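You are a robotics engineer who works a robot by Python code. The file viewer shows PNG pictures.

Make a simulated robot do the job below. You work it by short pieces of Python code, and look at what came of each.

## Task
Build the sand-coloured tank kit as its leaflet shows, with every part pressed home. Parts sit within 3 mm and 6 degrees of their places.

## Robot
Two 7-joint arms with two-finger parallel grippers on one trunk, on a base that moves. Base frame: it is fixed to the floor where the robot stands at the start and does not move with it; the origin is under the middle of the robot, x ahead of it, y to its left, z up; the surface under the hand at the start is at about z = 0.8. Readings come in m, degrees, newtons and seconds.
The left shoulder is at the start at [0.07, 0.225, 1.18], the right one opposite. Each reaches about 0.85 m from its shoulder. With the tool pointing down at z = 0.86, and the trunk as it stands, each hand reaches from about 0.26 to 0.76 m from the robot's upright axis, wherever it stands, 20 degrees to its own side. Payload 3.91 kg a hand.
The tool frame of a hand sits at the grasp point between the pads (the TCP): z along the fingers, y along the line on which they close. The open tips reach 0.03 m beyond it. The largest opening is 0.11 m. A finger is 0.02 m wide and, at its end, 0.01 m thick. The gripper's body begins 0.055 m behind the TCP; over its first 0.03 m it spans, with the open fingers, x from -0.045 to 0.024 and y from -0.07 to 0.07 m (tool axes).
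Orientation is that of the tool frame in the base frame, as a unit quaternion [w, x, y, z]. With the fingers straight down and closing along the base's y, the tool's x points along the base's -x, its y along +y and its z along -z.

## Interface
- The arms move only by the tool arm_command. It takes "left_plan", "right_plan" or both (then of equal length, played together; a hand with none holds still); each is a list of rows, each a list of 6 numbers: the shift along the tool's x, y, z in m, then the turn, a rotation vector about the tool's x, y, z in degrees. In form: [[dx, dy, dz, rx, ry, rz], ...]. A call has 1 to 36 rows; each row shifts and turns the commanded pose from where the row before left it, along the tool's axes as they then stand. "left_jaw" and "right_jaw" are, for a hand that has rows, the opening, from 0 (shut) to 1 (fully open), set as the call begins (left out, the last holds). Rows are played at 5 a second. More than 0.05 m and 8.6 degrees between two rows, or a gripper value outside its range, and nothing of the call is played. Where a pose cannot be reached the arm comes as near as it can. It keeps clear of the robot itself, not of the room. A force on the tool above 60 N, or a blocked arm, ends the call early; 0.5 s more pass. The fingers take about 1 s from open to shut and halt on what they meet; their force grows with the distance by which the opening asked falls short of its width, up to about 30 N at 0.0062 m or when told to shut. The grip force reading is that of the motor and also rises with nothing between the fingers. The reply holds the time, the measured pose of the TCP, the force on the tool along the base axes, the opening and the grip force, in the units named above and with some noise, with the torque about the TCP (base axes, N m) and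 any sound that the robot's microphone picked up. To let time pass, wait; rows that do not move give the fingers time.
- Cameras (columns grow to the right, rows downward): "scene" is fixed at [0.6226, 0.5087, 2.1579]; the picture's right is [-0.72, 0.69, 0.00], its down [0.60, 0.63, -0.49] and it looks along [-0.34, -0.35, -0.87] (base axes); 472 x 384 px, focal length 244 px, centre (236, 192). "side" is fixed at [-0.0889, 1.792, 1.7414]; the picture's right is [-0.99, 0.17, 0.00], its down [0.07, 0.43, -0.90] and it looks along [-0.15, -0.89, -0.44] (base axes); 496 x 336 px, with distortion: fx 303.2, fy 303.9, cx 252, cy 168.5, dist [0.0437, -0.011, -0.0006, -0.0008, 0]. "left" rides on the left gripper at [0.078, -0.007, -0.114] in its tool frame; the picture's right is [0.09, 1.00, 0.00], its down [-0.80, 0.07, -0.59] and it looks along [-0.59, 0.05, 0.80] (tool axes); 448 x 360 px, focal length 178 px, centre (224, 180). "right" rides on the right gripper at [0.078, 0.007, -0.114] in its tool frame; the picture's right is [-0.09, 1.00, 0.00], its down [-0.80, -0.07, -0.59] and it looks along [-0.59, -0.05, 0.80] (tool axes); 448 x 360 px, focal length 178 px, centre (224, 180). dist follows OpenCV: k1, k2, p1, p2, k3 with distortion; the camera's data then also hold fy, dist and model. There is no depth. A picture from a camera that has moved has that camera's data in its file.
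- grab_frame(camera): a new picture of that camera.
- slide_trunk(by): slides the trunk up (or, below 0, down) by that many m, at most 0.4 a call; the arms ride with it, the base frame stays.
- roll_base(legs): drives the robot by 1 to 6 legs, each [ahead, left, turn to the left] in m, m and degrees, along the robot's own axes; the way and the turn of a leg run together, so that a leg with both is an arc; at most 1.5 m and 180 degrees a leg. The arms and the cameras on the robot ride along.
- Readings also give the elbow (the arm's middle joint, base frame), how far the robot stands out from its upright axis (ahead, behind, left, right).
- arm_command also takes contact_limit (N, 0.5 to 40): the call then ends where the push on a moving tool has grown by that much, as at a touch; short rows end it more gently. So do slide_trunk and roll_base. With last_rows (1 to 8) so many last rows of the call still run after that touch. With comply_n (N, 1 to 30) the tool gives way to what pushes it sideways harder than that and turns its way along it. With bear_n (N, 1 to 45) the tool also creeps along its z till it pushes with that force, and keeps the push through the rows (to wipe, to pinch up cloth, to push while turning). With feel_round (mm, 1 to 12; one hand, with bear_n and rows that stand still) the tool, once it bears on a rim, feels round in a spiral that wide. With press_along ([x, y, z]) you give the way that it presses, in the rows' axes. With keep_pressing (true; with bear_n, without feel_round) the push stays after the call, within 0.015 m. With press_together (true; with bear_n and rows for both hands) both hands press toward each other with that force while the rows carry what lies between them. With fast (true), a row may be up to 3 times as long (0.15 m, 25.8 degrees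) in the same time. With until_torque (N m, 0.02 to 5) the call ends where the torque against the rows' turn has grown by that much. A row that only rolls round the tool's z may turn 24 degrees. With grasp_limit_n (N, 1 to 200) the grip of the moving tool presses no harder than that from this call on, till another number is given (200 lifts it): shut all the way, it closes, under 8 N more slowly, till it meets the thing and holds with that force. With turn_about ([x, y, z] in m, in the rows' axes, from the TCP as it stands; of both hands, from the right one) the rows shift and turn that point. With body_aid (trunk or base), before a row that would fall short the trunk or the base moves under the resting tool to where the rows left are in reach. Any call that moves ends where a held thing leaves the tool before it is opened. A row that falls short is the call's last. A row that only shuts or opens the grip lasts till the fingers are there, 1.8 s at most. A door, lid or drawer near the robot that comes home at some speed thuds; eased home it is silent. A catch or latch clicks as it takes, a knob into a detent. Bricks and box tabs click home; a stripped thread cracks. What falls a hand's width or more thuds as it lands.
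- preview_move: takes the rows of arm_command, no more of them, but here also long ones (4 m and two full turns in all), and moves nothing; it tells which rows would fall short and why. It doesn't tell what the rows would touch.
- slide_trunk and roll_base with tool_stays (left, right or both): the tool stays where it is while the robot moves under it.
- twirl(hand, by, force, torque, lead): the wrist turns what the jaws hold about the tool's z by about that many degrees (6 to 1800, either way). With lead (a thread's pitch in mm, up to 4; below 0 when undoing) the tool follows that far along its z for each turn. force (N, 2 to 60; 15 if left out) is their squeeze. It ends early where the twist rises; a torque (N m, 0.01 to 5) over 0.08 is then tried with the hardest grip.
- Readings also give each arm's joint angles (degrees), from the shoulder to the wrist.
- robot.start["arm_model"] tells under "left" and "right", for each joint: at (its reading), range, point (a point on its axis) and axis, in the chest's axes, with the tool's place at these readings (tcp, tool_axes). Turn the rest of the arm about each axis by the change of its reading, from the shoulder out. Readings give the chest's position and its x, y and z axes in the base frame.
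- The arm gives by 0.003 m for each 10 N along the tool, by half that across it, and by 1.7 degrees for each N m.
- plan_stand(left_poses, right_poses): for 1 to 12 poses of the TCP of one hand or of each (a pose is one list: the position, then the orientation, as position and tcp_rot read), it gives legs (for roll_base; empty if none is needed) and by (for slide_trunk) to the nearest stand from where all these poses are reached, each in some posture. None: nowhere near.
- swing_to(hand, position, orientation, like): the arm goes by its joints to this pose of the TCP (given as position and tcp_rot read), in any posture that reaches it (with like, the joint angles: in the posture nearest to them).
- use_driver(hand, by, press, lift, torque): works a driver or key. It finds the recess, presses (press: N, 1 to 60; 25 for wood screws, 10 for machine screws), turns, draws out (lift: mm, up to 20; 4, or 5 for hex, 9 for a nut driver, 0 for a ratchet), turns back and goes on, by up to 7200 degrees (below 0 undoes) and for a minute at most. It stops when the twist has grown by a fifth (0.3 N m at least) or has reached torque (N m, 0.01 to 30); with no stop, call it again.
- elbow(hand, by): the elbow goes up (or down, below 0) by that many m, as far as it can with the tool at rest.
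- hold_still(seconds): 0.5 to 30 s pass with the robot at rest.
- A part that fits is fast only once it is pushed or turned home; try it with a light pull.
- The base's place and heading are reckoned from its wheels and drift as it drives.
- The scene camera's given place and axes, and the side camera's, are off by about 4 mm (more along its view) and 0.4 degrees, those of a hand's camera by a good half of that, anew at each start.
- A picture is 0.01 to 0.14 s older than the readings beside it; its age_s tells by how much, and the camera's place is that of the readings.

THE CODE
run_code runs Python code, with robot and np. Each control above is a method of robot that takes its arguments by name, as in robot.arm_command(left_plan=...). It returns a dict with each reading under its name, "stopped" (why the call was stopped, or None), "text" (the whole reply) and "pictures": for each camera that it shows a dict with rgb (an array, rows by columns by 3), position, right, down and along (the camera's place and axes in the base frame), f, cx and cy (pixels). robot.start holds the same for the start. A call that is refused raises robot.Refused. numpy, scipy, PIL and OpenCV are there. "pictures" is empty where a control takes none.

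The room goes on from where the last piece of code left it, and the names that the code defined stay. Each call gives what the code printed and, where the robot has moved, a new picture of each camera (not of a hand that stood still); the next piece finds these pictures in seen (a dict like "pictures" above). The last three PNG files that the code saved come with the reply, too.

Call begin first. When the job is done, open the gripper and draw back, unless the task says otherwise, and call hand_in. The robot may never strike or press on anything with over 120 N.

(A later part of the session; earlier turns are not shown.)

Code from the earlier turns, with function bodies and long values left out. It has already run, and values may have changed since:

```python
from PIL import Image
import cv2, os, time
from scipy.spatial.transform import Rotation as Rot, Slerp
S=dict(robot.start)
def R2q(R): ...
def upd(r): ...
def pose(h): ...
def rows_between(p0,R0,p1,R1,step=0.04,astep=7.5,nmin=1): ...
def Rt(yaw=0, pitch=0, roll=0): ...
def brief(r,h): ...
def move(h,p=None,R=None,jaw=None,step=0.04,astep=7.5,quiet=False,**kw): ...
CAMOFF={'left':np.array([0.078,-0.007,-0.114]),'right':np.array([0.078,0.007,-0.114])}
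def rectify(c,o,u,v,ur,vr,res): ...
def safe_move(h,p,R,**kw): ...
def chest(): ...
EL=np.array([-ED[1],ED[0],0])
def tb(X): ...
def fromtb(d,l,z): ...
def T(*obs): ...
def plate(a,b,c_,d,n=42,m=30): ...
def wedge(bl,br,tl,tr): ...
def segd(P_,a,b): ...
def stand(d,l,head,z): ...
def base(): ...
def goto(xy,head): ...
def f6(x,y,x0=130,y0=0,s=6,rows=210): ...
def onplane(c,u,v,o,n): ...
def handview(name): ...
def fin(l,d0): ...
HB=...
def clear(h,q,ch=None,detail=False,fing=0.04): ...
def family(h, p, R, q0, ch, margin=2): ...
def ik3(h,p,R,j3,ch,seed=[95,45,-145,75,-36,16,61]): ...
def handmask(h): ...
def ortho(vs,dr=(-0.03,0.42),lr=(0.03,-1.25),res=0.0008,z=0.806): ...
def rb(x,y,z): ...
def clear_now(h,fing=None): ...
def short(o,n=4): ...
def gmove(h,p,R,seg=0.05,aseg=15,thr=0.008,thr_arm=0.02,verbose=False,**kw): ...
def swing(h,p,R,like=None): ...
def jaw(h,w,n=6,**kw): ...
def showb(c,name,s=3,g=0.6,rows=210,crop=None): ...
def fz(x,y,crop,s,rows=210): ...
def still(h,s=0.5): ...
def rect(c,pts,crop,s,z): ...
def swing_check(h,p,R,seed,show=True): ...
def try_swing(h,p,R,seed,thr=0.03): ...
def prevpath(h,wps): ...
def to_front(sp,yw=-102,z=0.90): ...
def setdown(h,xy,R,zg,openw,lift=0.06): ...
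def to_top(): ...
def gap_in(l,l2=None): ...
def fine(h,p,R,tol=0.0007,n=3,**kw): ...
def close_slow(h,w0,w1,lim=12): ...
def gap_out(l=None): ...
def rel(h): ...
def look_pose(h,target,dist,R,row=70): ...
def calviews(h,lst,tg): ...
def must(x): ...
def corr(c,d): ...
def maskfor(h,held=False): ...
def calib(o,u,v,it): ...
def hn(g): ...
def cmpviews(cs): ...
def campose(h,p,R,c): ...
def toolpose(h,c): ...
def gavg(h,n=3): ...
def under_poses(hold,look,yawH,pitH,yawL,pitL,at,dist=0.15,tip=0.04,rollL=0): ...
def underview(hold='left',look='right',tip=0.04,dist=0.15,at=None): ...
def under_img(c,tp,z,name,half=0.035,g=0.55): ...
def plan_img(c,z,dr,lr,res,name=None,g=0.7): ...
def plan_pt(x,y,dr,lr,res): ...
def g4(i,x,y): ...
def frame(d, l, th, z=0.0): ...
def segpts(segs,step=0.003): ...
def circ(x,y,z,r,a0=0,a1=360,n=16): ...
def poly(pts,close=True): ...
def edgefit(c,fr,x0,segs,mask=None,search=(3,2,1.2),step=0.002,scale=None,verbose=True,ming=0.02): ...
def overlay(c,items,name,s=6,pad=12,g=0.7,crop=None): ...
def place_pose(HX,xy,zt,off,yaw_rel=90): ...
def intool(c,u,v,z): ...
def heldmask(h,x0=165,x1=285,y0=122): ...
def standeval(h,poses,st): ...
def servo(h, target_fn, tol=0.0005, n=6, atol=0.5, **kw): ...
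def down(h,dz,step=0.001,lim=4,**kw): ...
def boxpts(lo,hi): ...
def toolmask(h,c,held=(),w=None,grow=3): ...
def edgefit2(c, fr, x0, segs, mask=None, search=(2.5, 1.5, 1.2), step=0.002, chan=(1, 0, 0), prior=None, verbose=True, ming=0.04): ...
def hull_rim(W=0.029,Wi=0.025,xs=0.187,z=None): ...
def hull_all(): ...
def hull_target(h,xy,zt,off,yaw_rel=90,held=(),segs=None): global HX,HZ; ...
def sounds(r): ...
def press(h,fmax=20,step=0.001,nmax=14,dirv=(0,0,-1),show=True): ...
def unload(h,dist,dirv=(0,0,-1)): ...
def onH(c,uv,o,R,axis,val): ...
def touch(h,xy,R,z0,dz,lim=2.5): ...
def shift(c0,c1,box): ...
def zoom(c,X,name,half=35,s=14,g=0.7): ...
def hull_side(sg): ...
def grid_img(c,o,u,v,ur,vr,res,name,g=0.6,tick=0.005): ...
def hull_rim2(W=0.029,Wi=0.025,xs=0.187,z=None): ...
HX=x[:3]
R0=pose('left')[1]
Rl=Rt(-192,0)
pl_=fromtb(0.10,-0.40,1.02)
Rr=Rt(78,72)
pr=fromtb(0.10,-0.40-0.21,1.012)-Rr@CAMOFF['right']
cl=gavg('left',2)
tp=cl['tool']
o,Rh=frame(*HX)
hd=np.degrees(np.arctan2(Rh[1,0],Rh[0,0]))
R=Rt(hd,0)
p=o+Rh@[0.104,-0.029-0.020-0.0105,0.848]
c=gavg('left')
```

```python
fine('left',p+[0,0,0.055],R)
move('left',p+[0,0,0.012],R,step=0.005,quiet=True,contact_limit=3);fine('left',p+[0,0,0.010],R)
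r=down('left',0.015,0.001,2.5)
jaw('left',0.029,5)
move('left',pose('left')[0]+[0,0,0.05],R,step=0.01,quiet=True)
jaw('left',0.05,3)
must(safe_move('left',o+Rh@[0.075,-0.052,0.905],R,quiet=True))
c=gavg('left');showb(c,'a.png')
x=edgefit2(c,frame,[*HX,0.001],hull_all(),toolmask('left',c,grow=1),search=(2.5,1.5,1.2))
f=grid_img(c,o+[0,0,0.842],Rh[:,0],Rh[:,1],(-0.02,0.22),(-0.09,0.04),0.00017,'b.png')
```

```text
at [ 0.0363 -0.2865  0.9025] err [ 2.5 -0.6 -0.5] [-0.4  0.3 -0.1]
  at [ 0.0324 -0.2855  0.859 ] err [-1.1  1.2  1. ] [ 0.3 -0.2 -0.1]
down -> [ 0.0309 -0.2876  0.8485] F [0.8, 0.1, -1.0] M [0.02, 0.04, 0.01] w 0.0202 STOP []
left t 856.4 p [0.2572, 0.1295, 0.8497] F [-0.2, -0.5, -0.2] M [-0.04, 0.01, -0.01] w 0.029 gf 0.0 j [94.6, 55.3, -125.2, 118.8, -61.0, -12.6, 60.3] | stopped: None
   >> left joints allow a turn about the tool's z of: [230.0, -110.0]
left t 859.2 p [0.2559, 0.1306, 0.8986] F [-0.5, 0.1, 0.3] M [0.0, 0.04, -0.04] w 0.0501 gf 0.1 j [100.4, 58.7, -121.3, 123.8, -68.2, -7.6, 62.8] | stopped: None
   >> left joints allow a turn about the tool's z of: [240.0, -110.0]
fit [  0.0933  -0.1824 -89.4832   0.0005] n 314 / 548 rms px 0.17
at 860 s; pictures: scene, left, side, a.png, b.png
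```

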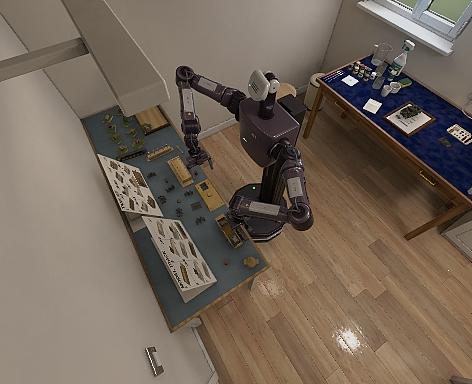

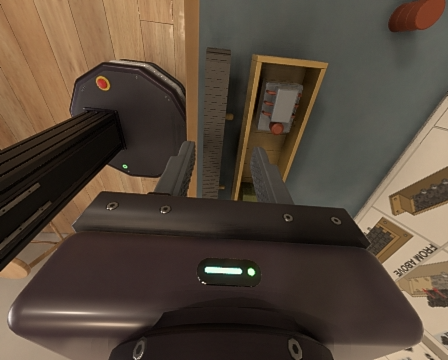

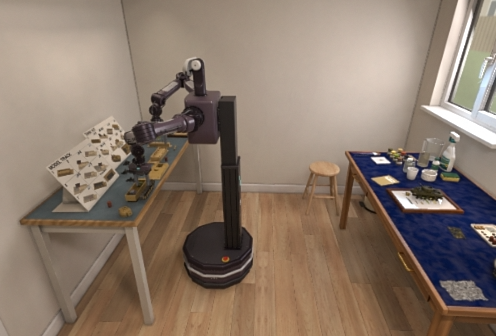

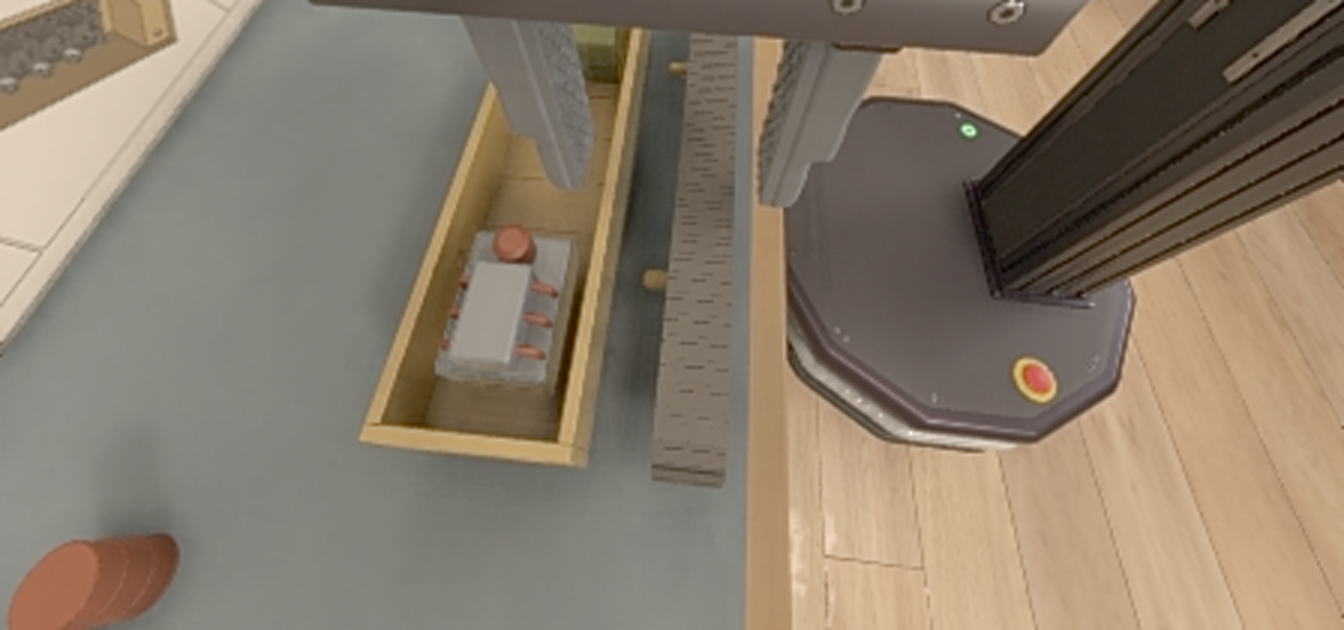

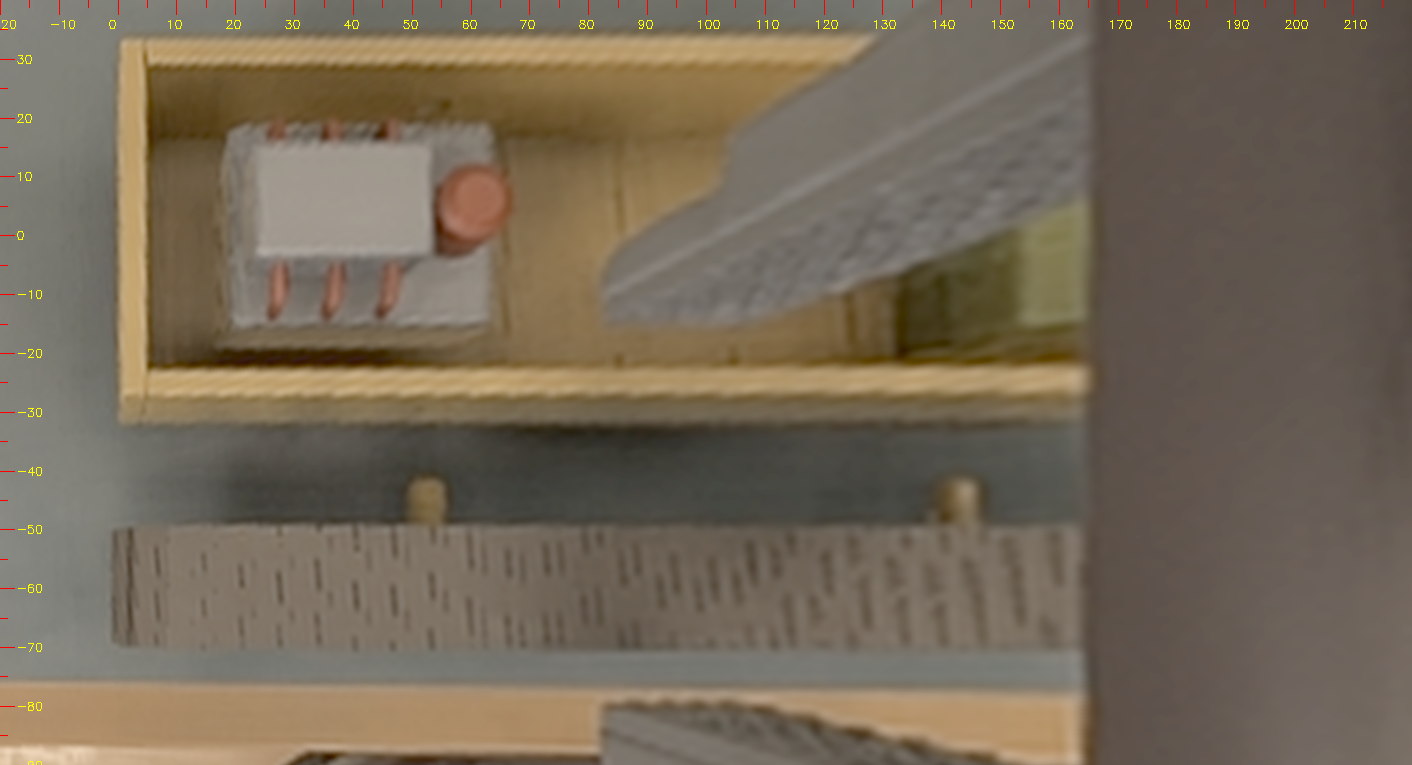

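```python
HX=x[:3]
RT=Rt(hd,35);pT=o+Rh@[-0.0117,-0.0598,0.8441]
print(prevpath('left',[(pT-RT[:,2]*0.05+[0,0,0.02],RT),(pT,RT)])[:300])
must(safe_move('left',pT-RT[:,2]*0.045+[0,0,0.015],RT,quiet=True,jaw=0.034/0.11))
fine('left',pT-RT[:,2]*0.035,RT)
c=gavg('left');showb(c,'a.png')
x=edgefit2(c,frame,[*HX,0.001],hull_all(),toolmask('left',c,grow=1),search=(2.5,1.5,1.2))
p1,R1=c['tool'];print(Rh.T@(p1-o))
f=grid_img(c,o+[0,0,0.842],Rh[:,0],Rh[:,1],(-0.02,0.12),(-0.09,0.04),0.00017,'b.png')
```

```text
every row is in reach
  at [ 0.0327 -0.1505  0.8728] err [0.  0.2 0. ] [-0.2  0.   0.1]
fit [  0.0923  -0.1818 -89.1809   0.0019] n 175 / 548 rms px 0.12
[-0.0295 -0.0597  0.8748]
at 864 s; pictures: scene, left, side, a.png, b.png
```

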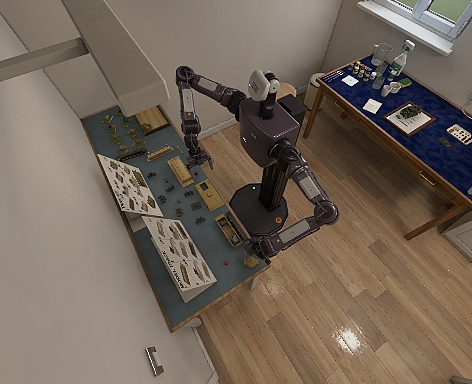

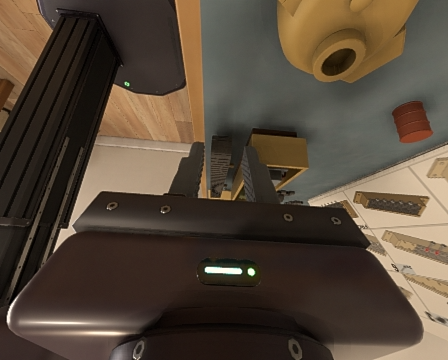

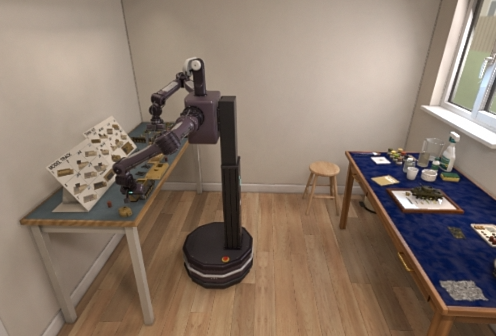

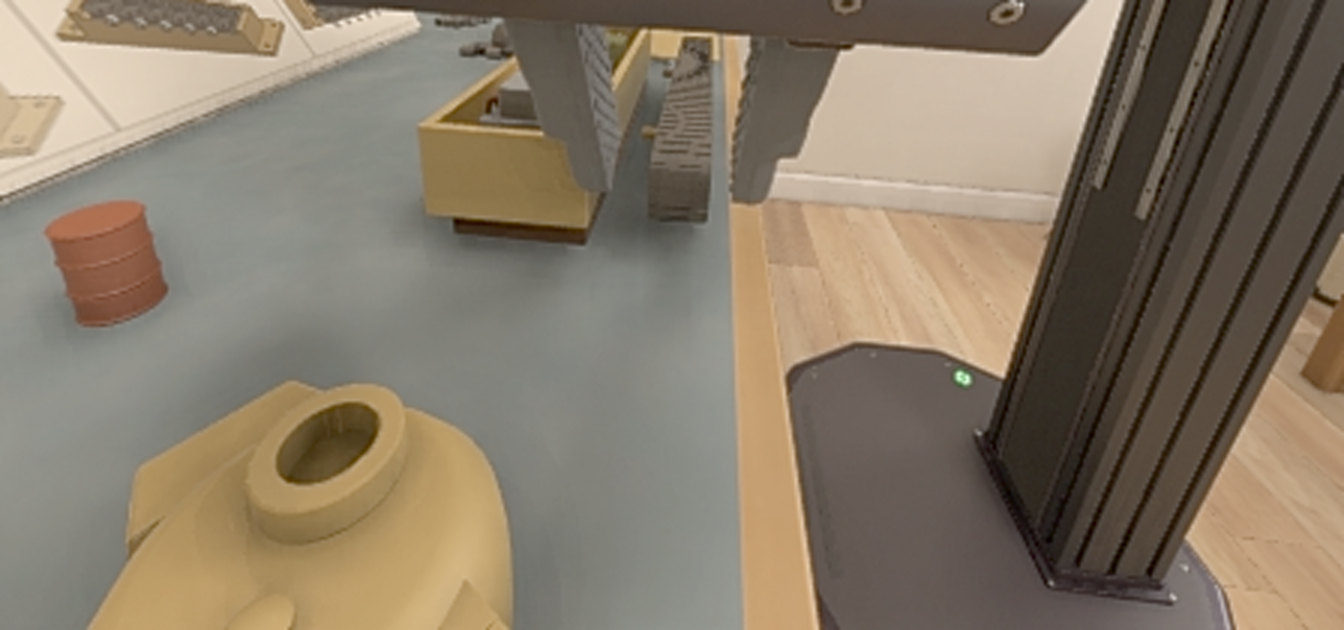

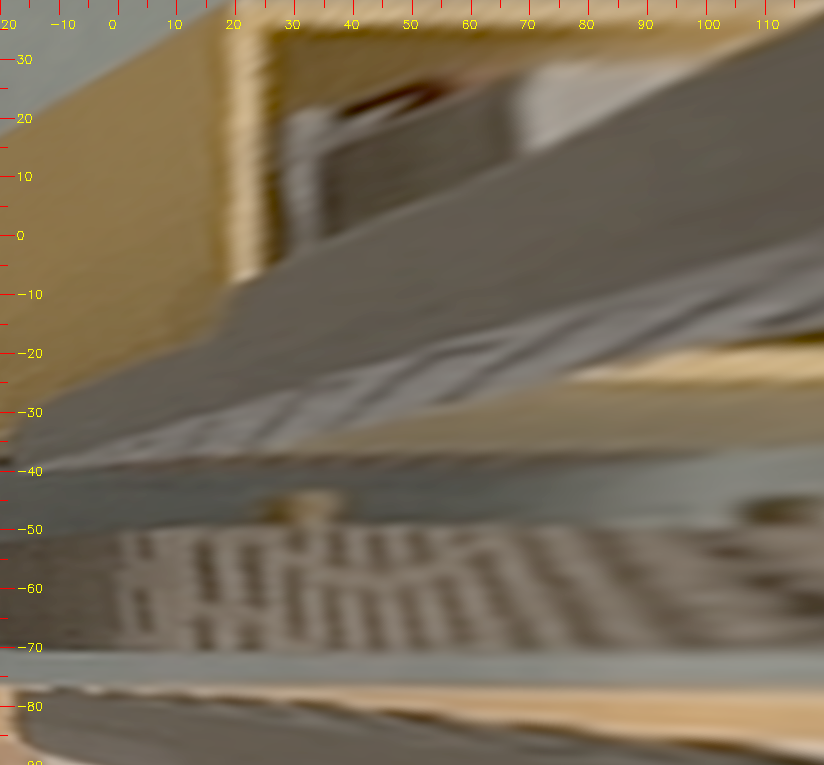

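```python
print(HB)
RC=Rt(hd+180,20)
must(safe_move('right',o+Rh@[0.16,-0.05,0.93],Rt(hd+180,40),jaw=0.07/0.11))
c=gavg('right');showb(c,'a.png')
```

```text
[((-0.012, -0.06, -0.055), (0.012, 0.06, 0.03)), ((-0.025, -0.056, -0.1), (0.025, 0.056, -0.055)), ((-0.045, -0.018, -0.095), (0, 0.018, -0.058)), ((0.03, -0.022, -0.142), (0.102, 0.022, -0.108))]
right t 866.3 p [0.2591, 0.0707, 0.9296] F [0.5, 0.1, -0.6] M [0.0, -0.03, 0.03] w 0.0699 gf 0.1 j [90.0, 9.2, -113.4, 100.4, -26.7, -2.9, 87.1] | stopped: None
   >> right joints allow a turn about the tool's z of: [130.0, -290.0]
   err mm [ 1.7595 -1.3528 -0.4   ] deg [0.01 0.19 0.03]
at 866 s; pictures: scene, right, side, a.png
```

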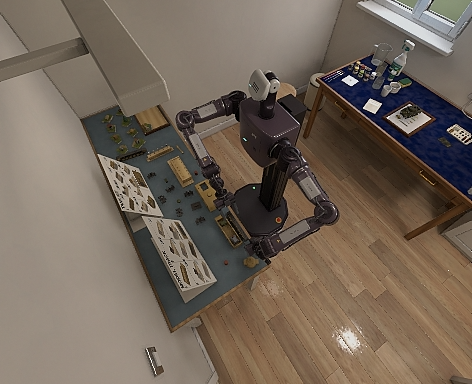

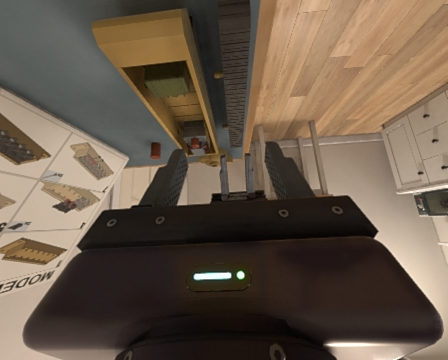

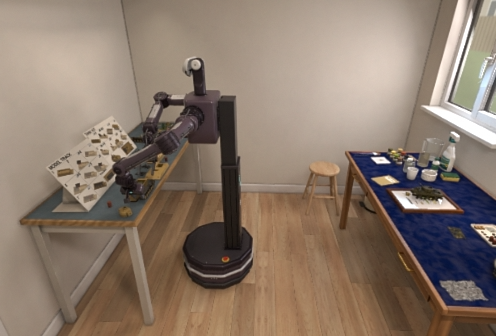

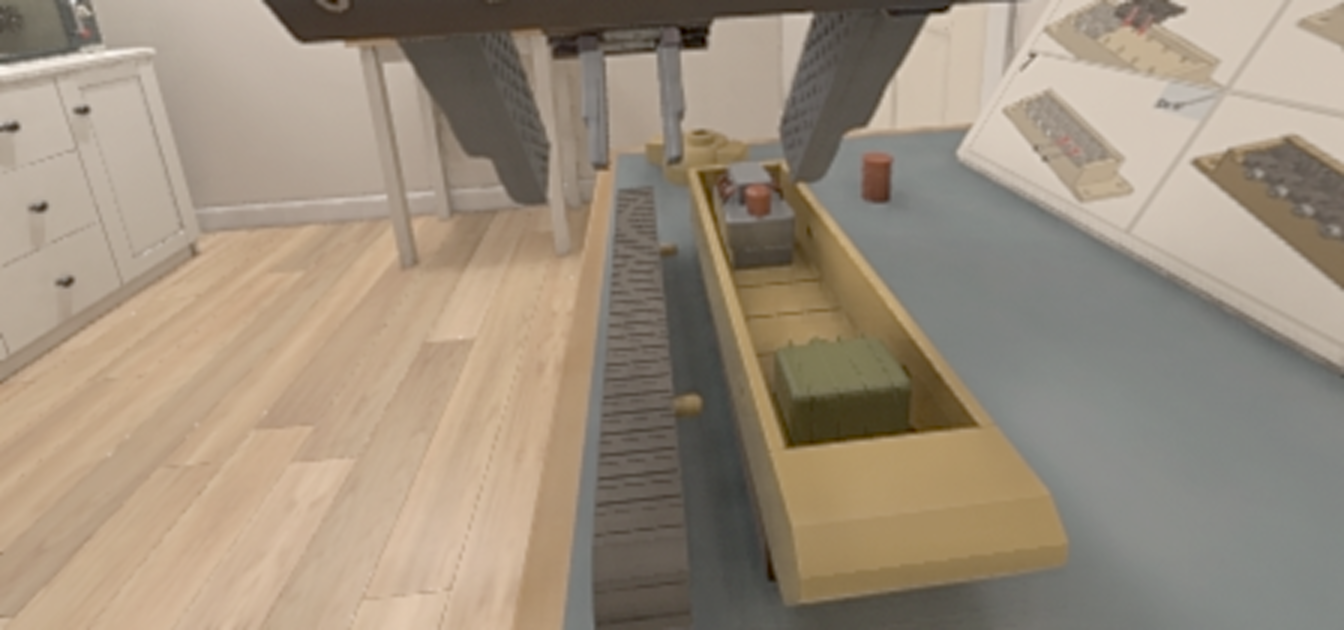

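```python
jaw('left',0.030,3)
r=move('left',pT,RT,step=0.003,contact_limit=3,quiet=True);fine('left',pT,RT,contact_limit=3)
r=jaw('left',0,9,grasp_limit_n=200)
still('left',1)
c0=gavg('right');
move('left',pose('left')[0]+[0,0,0.005],pose('left')[1],step=0.001,quiet=True)
still('left',2)
c1=gavg('right');showb(c1,'a.png')
cl=gavg('left');showb(cl,'b.png')
```

```text
left t 867.2 p [0.287, 0.2611, 0.8724] F [0.2, -0.8, -0.2] M [0.0, 0.01, -0.04] w 0.0302 gf 0.0 j [93.9, 86.8, -123.5, 99.2, -52.9, 29.4, 13.6] | stopped: None
   >> left joints allow a turn about the tool's z of: [180.0, -160.0]
  at [ 0.032  -0.1706  0.8448] err [-0.8  0.3  0.7] [ 0.1 -0.2  0.3]
left t 874.1 p [0.2815, 0.242, 0.8454] F [0.0, 0.7, 0.2] M [0.04, 0.01, 0.03] w 0.0199 gf 30.2 j [89.7, 84.2, -124.6, 100.0, -45.5, 27.6, 17.0] | stopped: None
   >> left joints allow a turn about the tool's z of: [190.0, -150.0]
  still left [ 0.0318 -0.1711  0.8454] F [0.3, 0.2, -1.0] M [0.03, 0.03, -0.03] w 0.0199
  still left [ 0.032  -0.1694  0.8499] F [0.3, 0.1, 0.4] M [0.0, -0.03, -0.02] w 0.0199
at 879 s; pictures: scene, left, side, a.png, b.png
```

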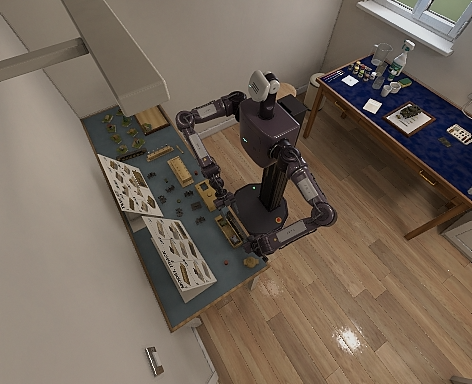

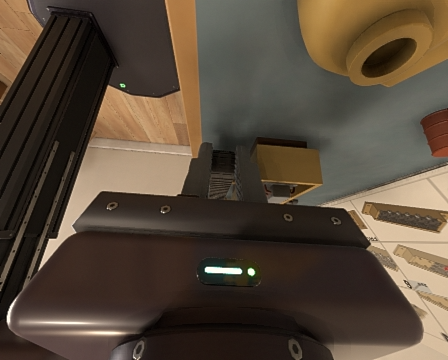

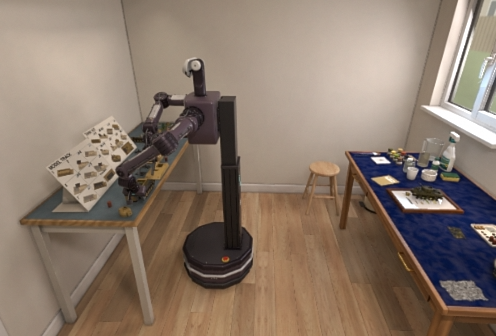

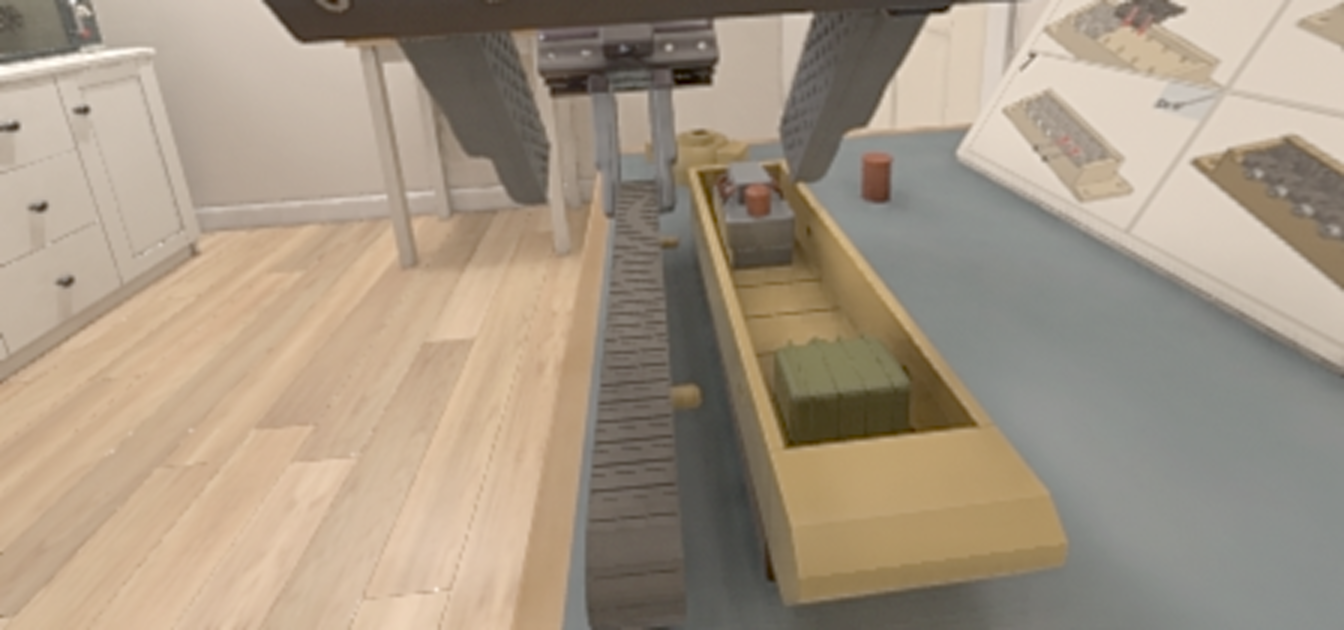

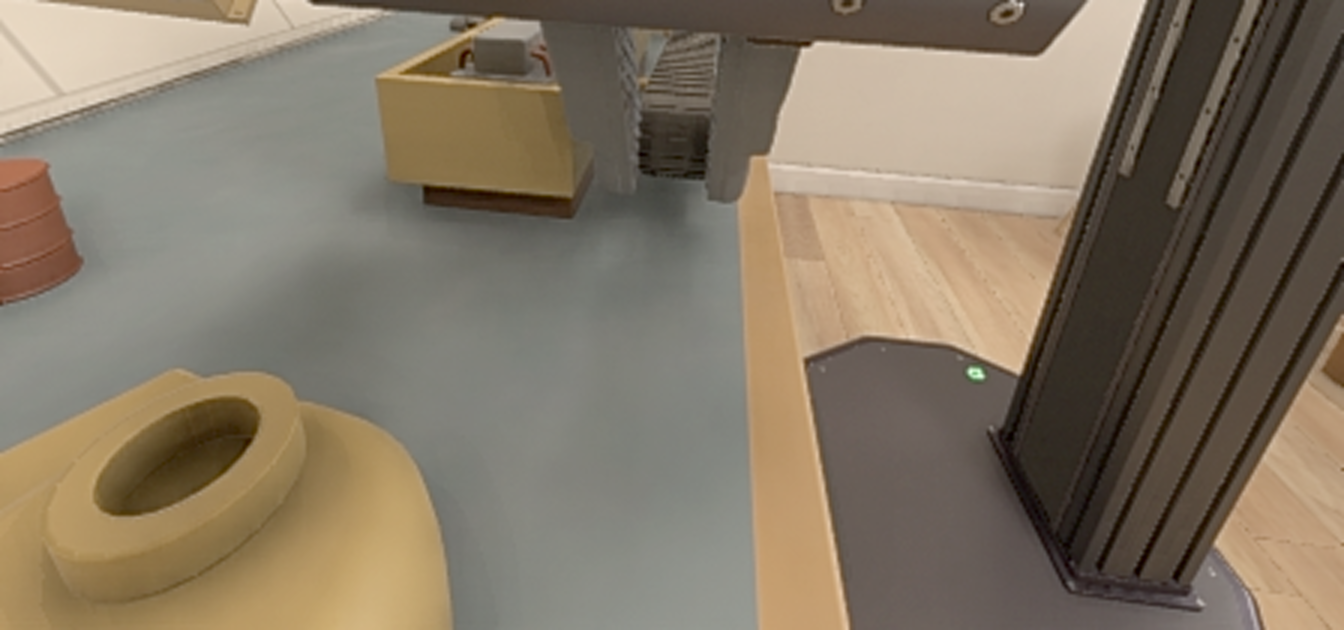

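```python
def shift(h,d,rv=(0,0,0),about=None,n=None,**kw):
    # d and rv in base axes (m, degrees); about: a point in the base frame
    p0,R0=pose(h);Q=Rot.from_rotvec(np.radians(rv)).as_matrix();about=p0 if about is None else np.asarray(about)
    p=about+Q@(p0-about)+np.asarray(d);R=Q@R0
    rows=rows_between(p0,R0,p,R,kw.pop('step',0.002),kw.pop('astep',1.0))
    r=upd(robot.arm_command(**{h+'_plan':rows[:36]},**kw))
    if r['stopped']: brief(r,h)
    return r
shift('left',Rh[:,1]*0.008,contact_limit=3)
still('left',1)
def hv(cam,pitch,h='right',yaw=180):
    R=Rt(hd+yaw,pitch);p=o+Rh@np.array(cam)-R@CAMOFF[h]
    tip=Rh.T@(p+R[:,2]*0.03-o);assert tip[2]>0.868,tip
    must(safe_move(h,p,R,quiet=True,step=0.03));upd(robot.hold_still(seconds=0.5));return gavg(h,4)
V2=hv((0.30,-0.055,0.915),50);showb(V2,'a.png')
V1=hv((0.19,-0.060,1.01),3);showb(V1,'b.png')
```

```text
still left [ 0.0403 -0.1706  0.8505] F [-0.3, 0.3, -1.0] M [0.04, -0.01, -0.03] w 0.0199
NOT MOVED right [0.2653 0.1254 0.9002] right hand would fall short: row 7 (row 7: the arm would meet the robot's body; short by 0.008 m and 7.0 degrees; no clear posture reaches the last pose from here; it does with the base 0.071 m ahead and 0.071 to the left; it does with the tool turned by [15.0, -3.0, 0.0] degrees about the base axes; with body_aid the robot looks for a place from which the rows are in reach)
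Traceback (most recent call last):
  File "code132", line 16, in <module>
    V1=hv((0.19,-0.060,1.01),3);showb(V1,'b.png')
  File "code132", line 14, in hv
    must(safe_move(h,p,R,quiet=True,step=0.03));upd(robot.hold_still(seconds=0.5));return gavg(h,4)
    ~~~~^^^^^^^^^^^^^^^^^^^^^^^^^^^^^^^^^^^^^^^
  File "code73", line 3, in must
    if x is None or x is False: raise RuntimeError('move not done')
                                ^^^^^^^^^^^^^^^^^^^^^^^^^^^^^^^^^^^
RuntimeError: move not done
at 882 s; pictures: scene, right, left, side, a.png
```

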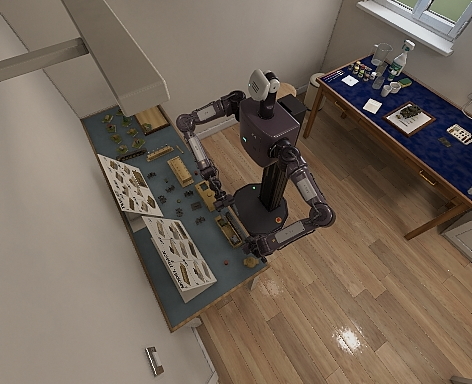

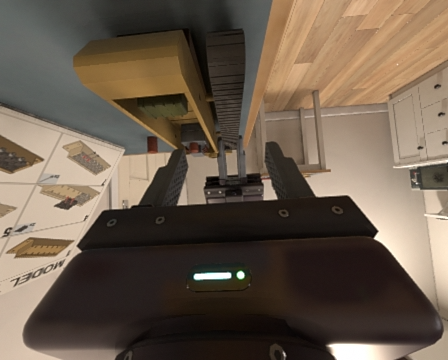

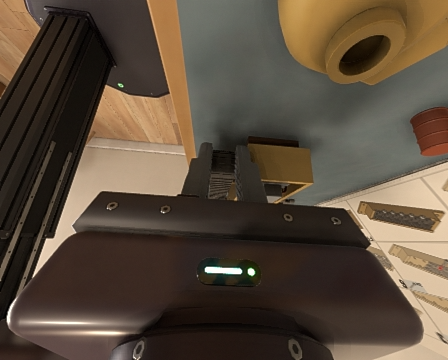

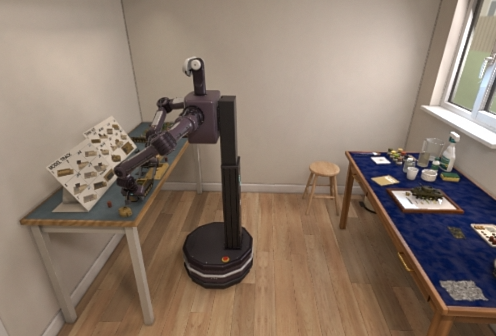

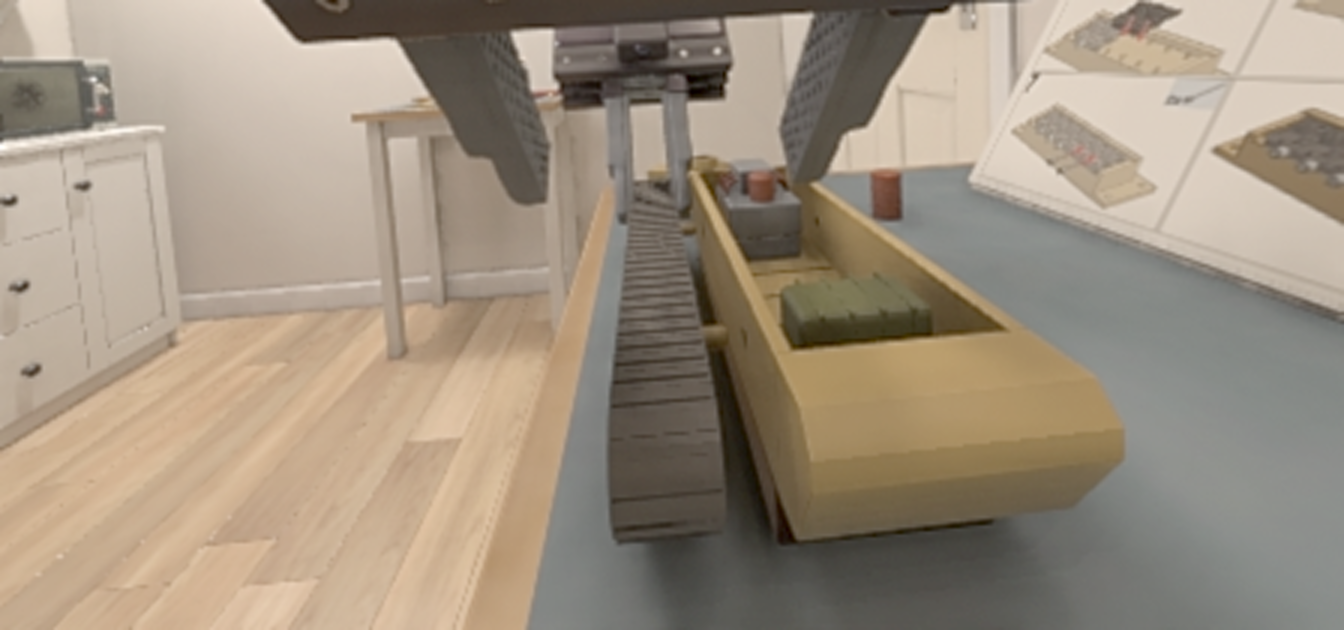

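```python
f=zoom(V2,o+Rh@[0.152,-0.033,0.8327],'a.png',22,20,0.5)
for pit in (10,15,20,25,30):
    R=Rt(hd+180,pit)
    for tip in ((0.11,-0.045,0.875),(0.11,-0.04,0.825)):
        p=o+Rh@np.array(tip)-R[:,2]*0.03
        print(pit,tip,prevpath('right',[(o+Rh@[0.13,-0.045,0.91],R),(p,R)])[:110])
print(S['right_joint angles'],tb(S['right_elbow']),tb(chest()[0]))
```

```text
10 (0.11, -0.045, 0.875) every row is in reach
10 (0.11, -0.04, 0.825) right hand would fall short: row 2 (row 2: the arm would meet the robot's body; short by 0.01 m and 0.0 degree
15 (0.11, -0.045, 0.875) every row is in reach
15 (0.11, -0.04, 0.825) every row is in reach
20 (0.11, -0.045, 0.875) every row is in reach
20 (0.11, -0.04, 0.825) every row is in reach
25 (0.11, -0.045, 0.875) every row is in reach
25 (0.11, -0.04, 0.825) every row is in reach
30 (0.11, -0.045, 0.875) every row is in reach
30 (0.11, -0.04, 0.825) every row is in reach
[82.0, 13.8, -116.8, 99.2, -13.0, -3.2, 76.3] [ 0.0283 -0.805   1.2084] [-0.328  -0.5182  1.2545]
at 882 s; pictures: scene, side, a.png
```

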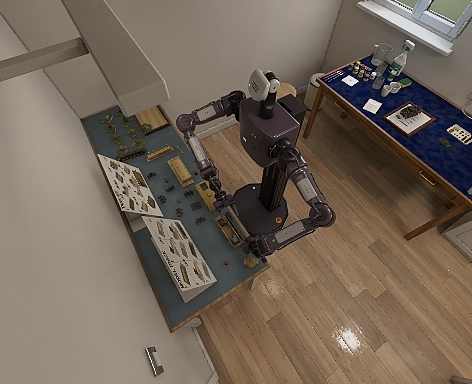

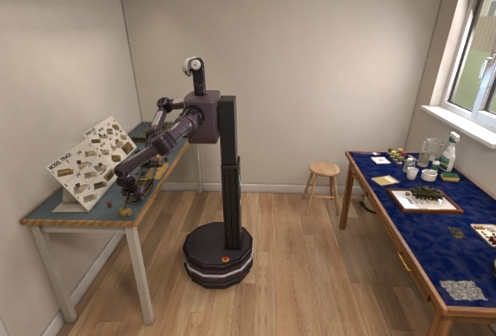

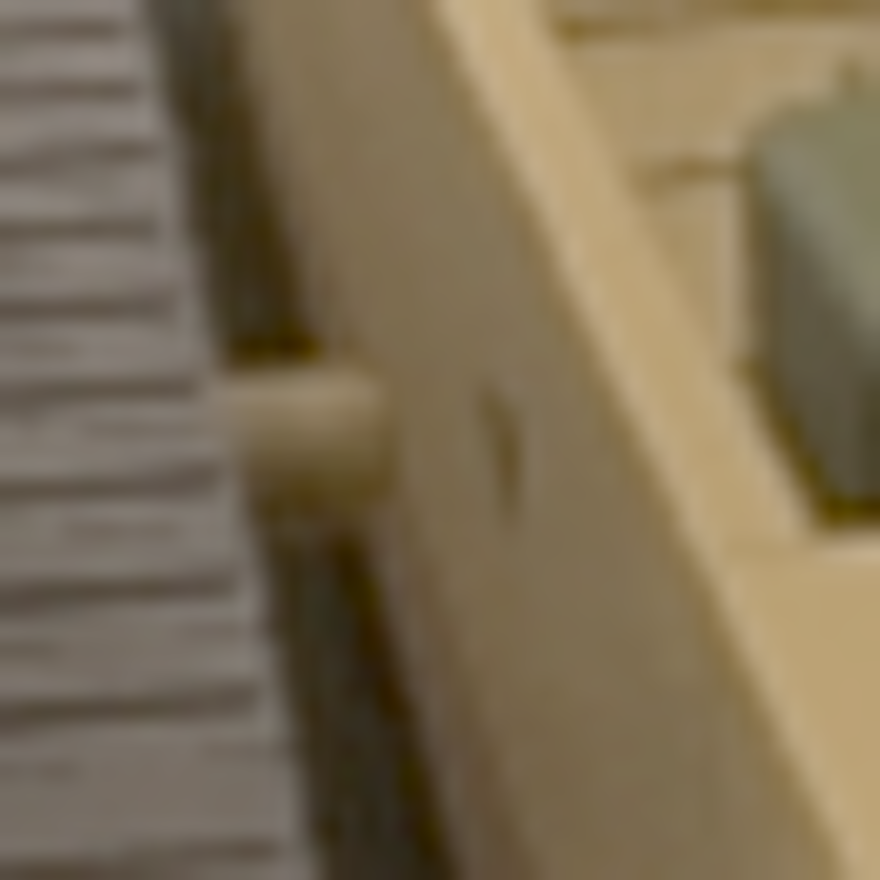

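```python
V1=hv((0.205,-0.065,0.992),15);showb(V1,'a.png')
for V,n in ((V1,'b.png'),(V2,'c.png')):
    x=edgefit2(V,frame,[*HX,0.001],hull_all(),toolmask('right',V,grow=1),search=(2.5,1.5,1.2))
    oo,RR=frame(*x);print(RR.T@(V['position']-oo))
    overlay(V,[((oo,RR),hull_all()+hull_side(-1),(255,0,0))],n,None,pad=30)
```

```text
fit [  0.0916  -0.1815 -89.4536  -0.0011] n 398 / 548 rms px 0.28
[ 0.203  -0.064   0.9926]
fit [  0.0909  -0.1794 -89.4004  -0.0012] n 366 / 548 rms px 0.22
[ 0.3025 -0.0539  0.9143]
at 885 s; pictures: scene, right, side, a.png, b.png, c.png
```

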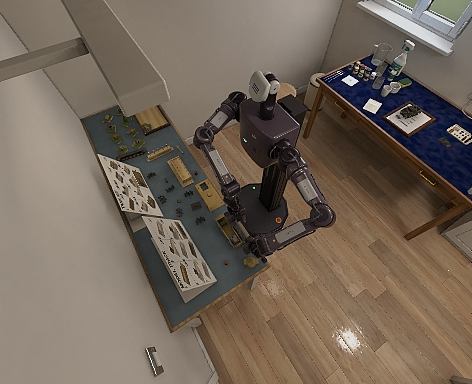

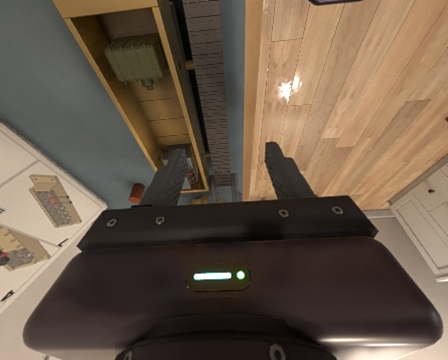

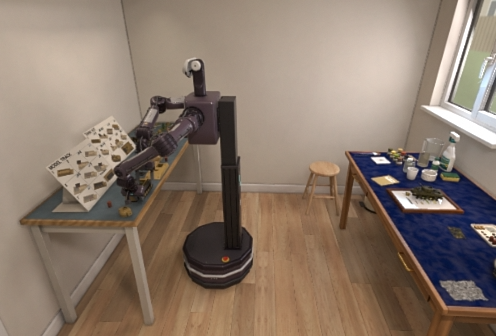

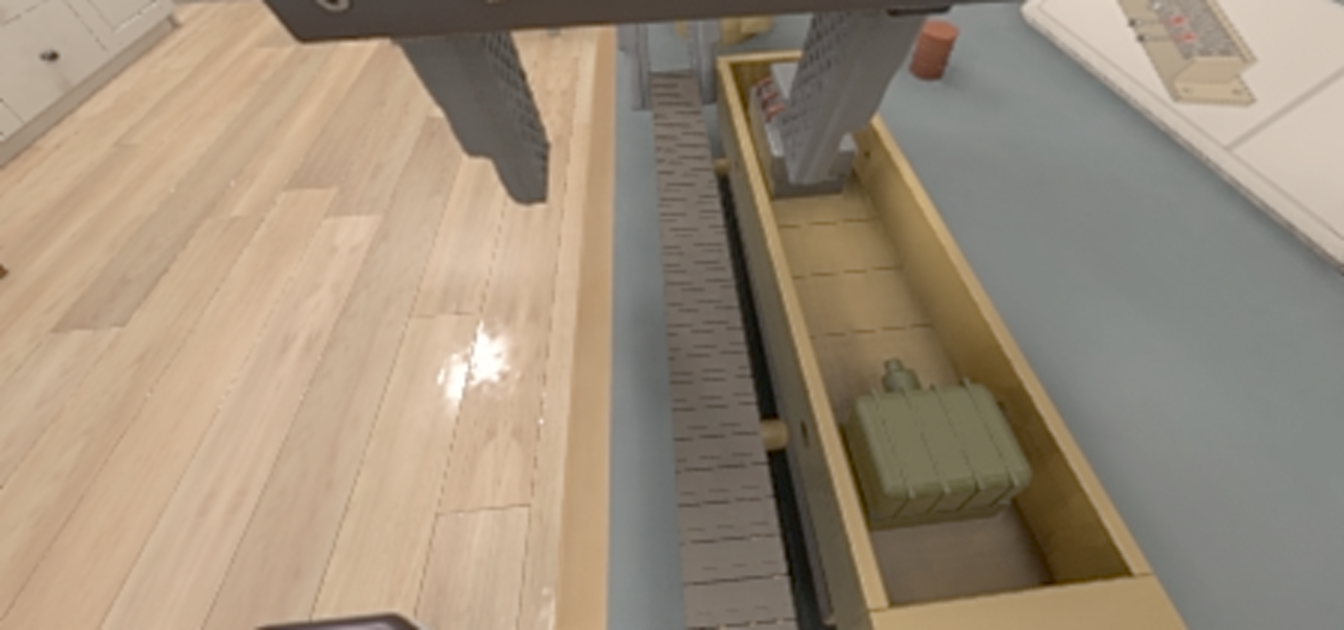

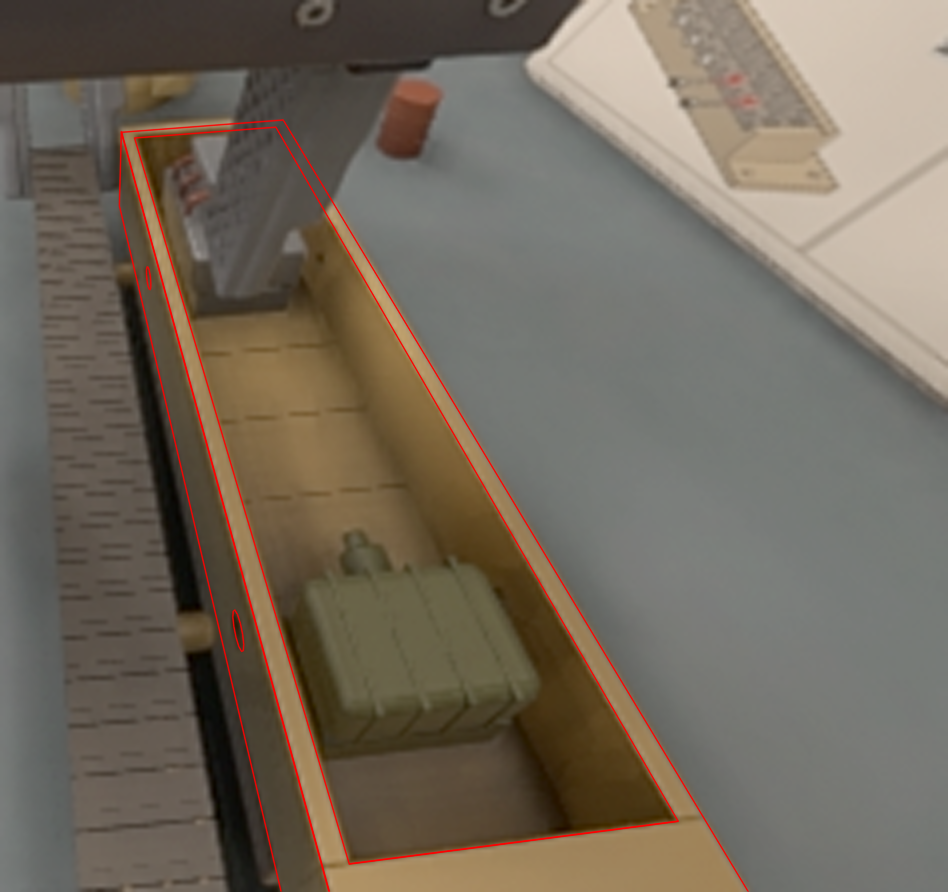

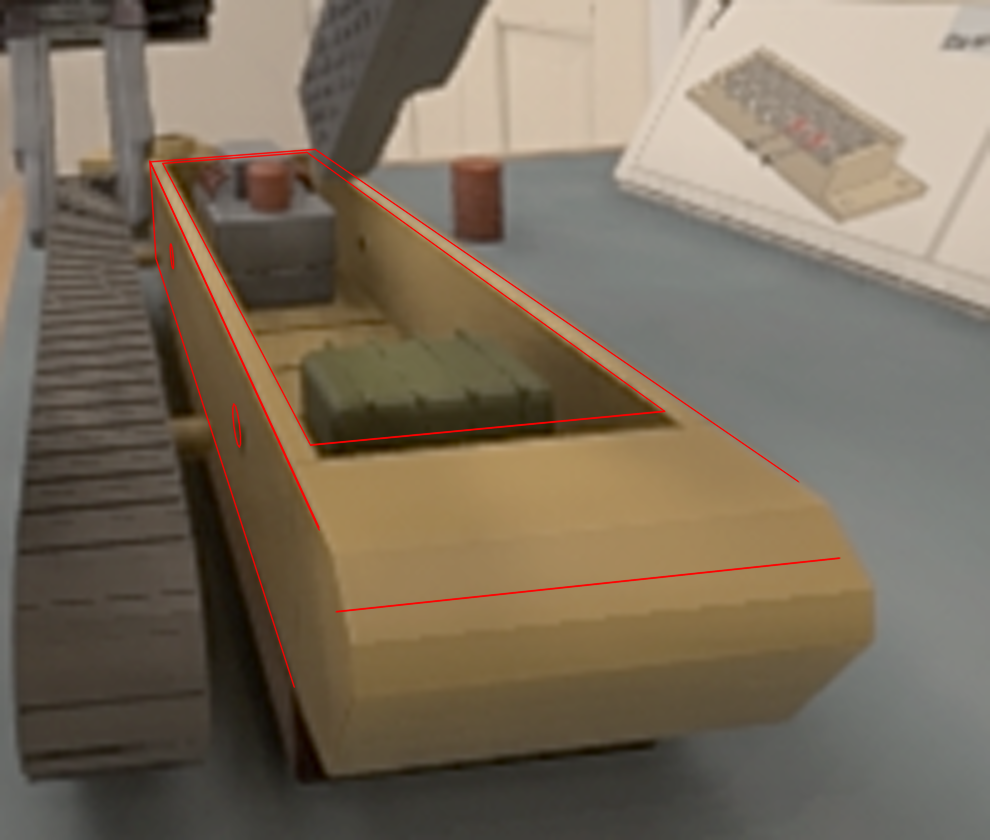

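```python
ZH=0.8326
def pegview(V,HXv,xh,sg=-1,half=0.008,res=0.00005,ylen=(-0.016,0.005)):
    oo,RR=frame(*HXv);X=oo+RR@[xh,0.029*sg,ZH];d=RR.T@(X-V['position']);d[1]=0;d/=np.linalg.norm(d)
    n=np.array([d[2],0,-d[0]]); n*=np.sign(n[2])
    im=rectify(V,X,RR[:,1]*(-sg),RR@n,ylen,(-half,half),res)
    im=im.astype(np.float32);im=np.clip(im/np.percentile(im,99.5),0,1)**0.8*255;im=np.ascontiguousarray(im.astype(np.uint8))
    for t in np.arange(-half,half+1e-9,0.001):
        k=int(round((half-t)/res));L=25 if abs(t)<1e-6 else 8
        cv2.line(im,(0,k),(L,k),(255,0,0),1);cv2.line(im,(im.shape[1]-L,k),(im.shape[1],k),(255,0,0),1)
    k=int(round(-ylen[0]/res));cv2.line(im,(k,0),(k,20),(0,255,255),1)
    cv2.putText(im,'x%d n=(%.2f,%.2f)'%(xh*1000,n[0],n[2]),(30,18),0,0.55,(255,255,0))
    return im,n
def hfit(V,h='right',x0=None,segs=None,search=(5,3.5,2.5,1.5,1.2),**kw):
    return edgefit2(V,frame,[*HX,-0.001] if x0 is None else x0,segs or hull_all(),toolmask(h,V,grow=1),search=search,**kw)
def pegviews(Vs,name,sg=-1,h='right'):
    rows=[]
    for V in Vs:
        x=hfit(V,h);V['hx']=x
        rows.append(np.hstack([pegview(V,x,xh,sg)[0] for xh in (0.1522,0.056)]))
    Image.fromarray(np.vstack(rows)).save(name)
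HX=np.array([0.0916,-0.1820,-89.45])
pegviews([V1,V2],'a.png')
```

```text
fit [  0.0916  -0.1815 -89.4541  -0.0011] n 398 / 548 rms px 0.28
fit [  0.0908  -0.1843 -89.4013  -0.001 ] n 457 / 548 rms px 0.32
at 885 s; pictures: a.png
```

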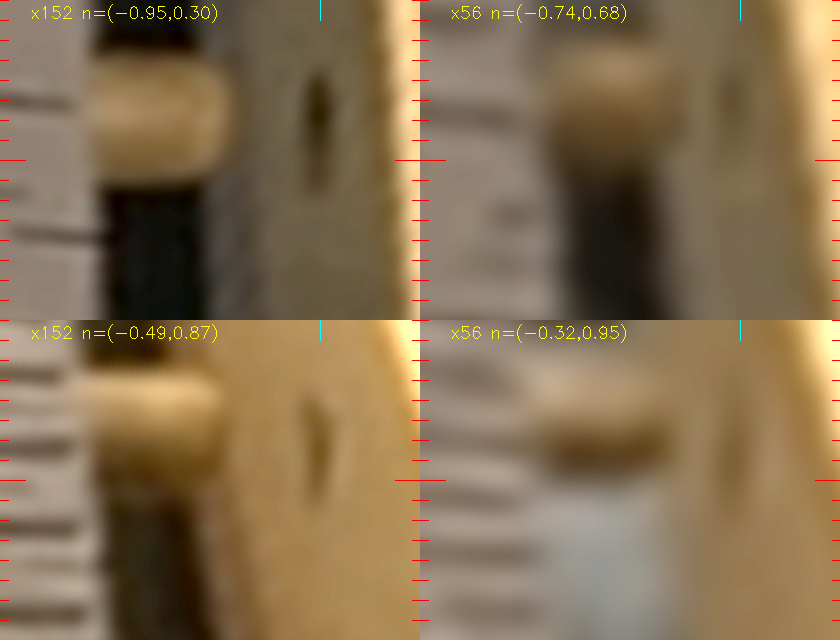

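```python
ZH=0.8336;XH=(0.1513,0.0551)
def pegviews(Vs,name,sg=-1,h='right'):
    rows=[]
    for V in Vs:
        x=hfit(V,h);V['hx']=x
        rows.append(np.hstack([pegview(V,x,xh,sg)[0] for xh in XH]))
    Image.fromarray(np.vstack(rows)).save(name)
print(S['left_joint angles'],S['left_position'],chest()[0])
upd(robot.slide_trunk(by=-0.0011));upd(robot.hold_still(seconds=1))
print(S['left_joint angles'],S['left_position'],chest()[0])
V1=gavg('right',4)
V2=hv((0.30,-0.060,0.915),50)
print(S['left_joint angles'],S['left_position'],chest()[0])
pegviews([V1,V2],'a.png')
```

```text
[81.3, 83.9, -113.8, 99.2, -48.2, 27.4, 16.7] [0.2901, 0.2407, 0.8507] [-0.1424 -0.021   1.2501]
[81.2, 83.7, -113.9, 99.0, -48.0, 27.4, 16.7] [0.2896, 0.2404, 0.8479] [-0.1424 -0.0211  1.2501]
[81.5, 84.2, -113.6, 99.4, -48.6, 27.5, 16.7] [0.2901, 0.241, 0.8479] [-0.1431 -0.0216  1.2452]
fit [  0.0922  -0.1831 -89.5739   0.    ] n 402 / 548 rms px 0.25
fit [  0.0913  -0.1836 -89.3526  -0.0008] n 465 / 548 rms px 0.32
at 889 s; pictures: scene, right, side, a.png
```

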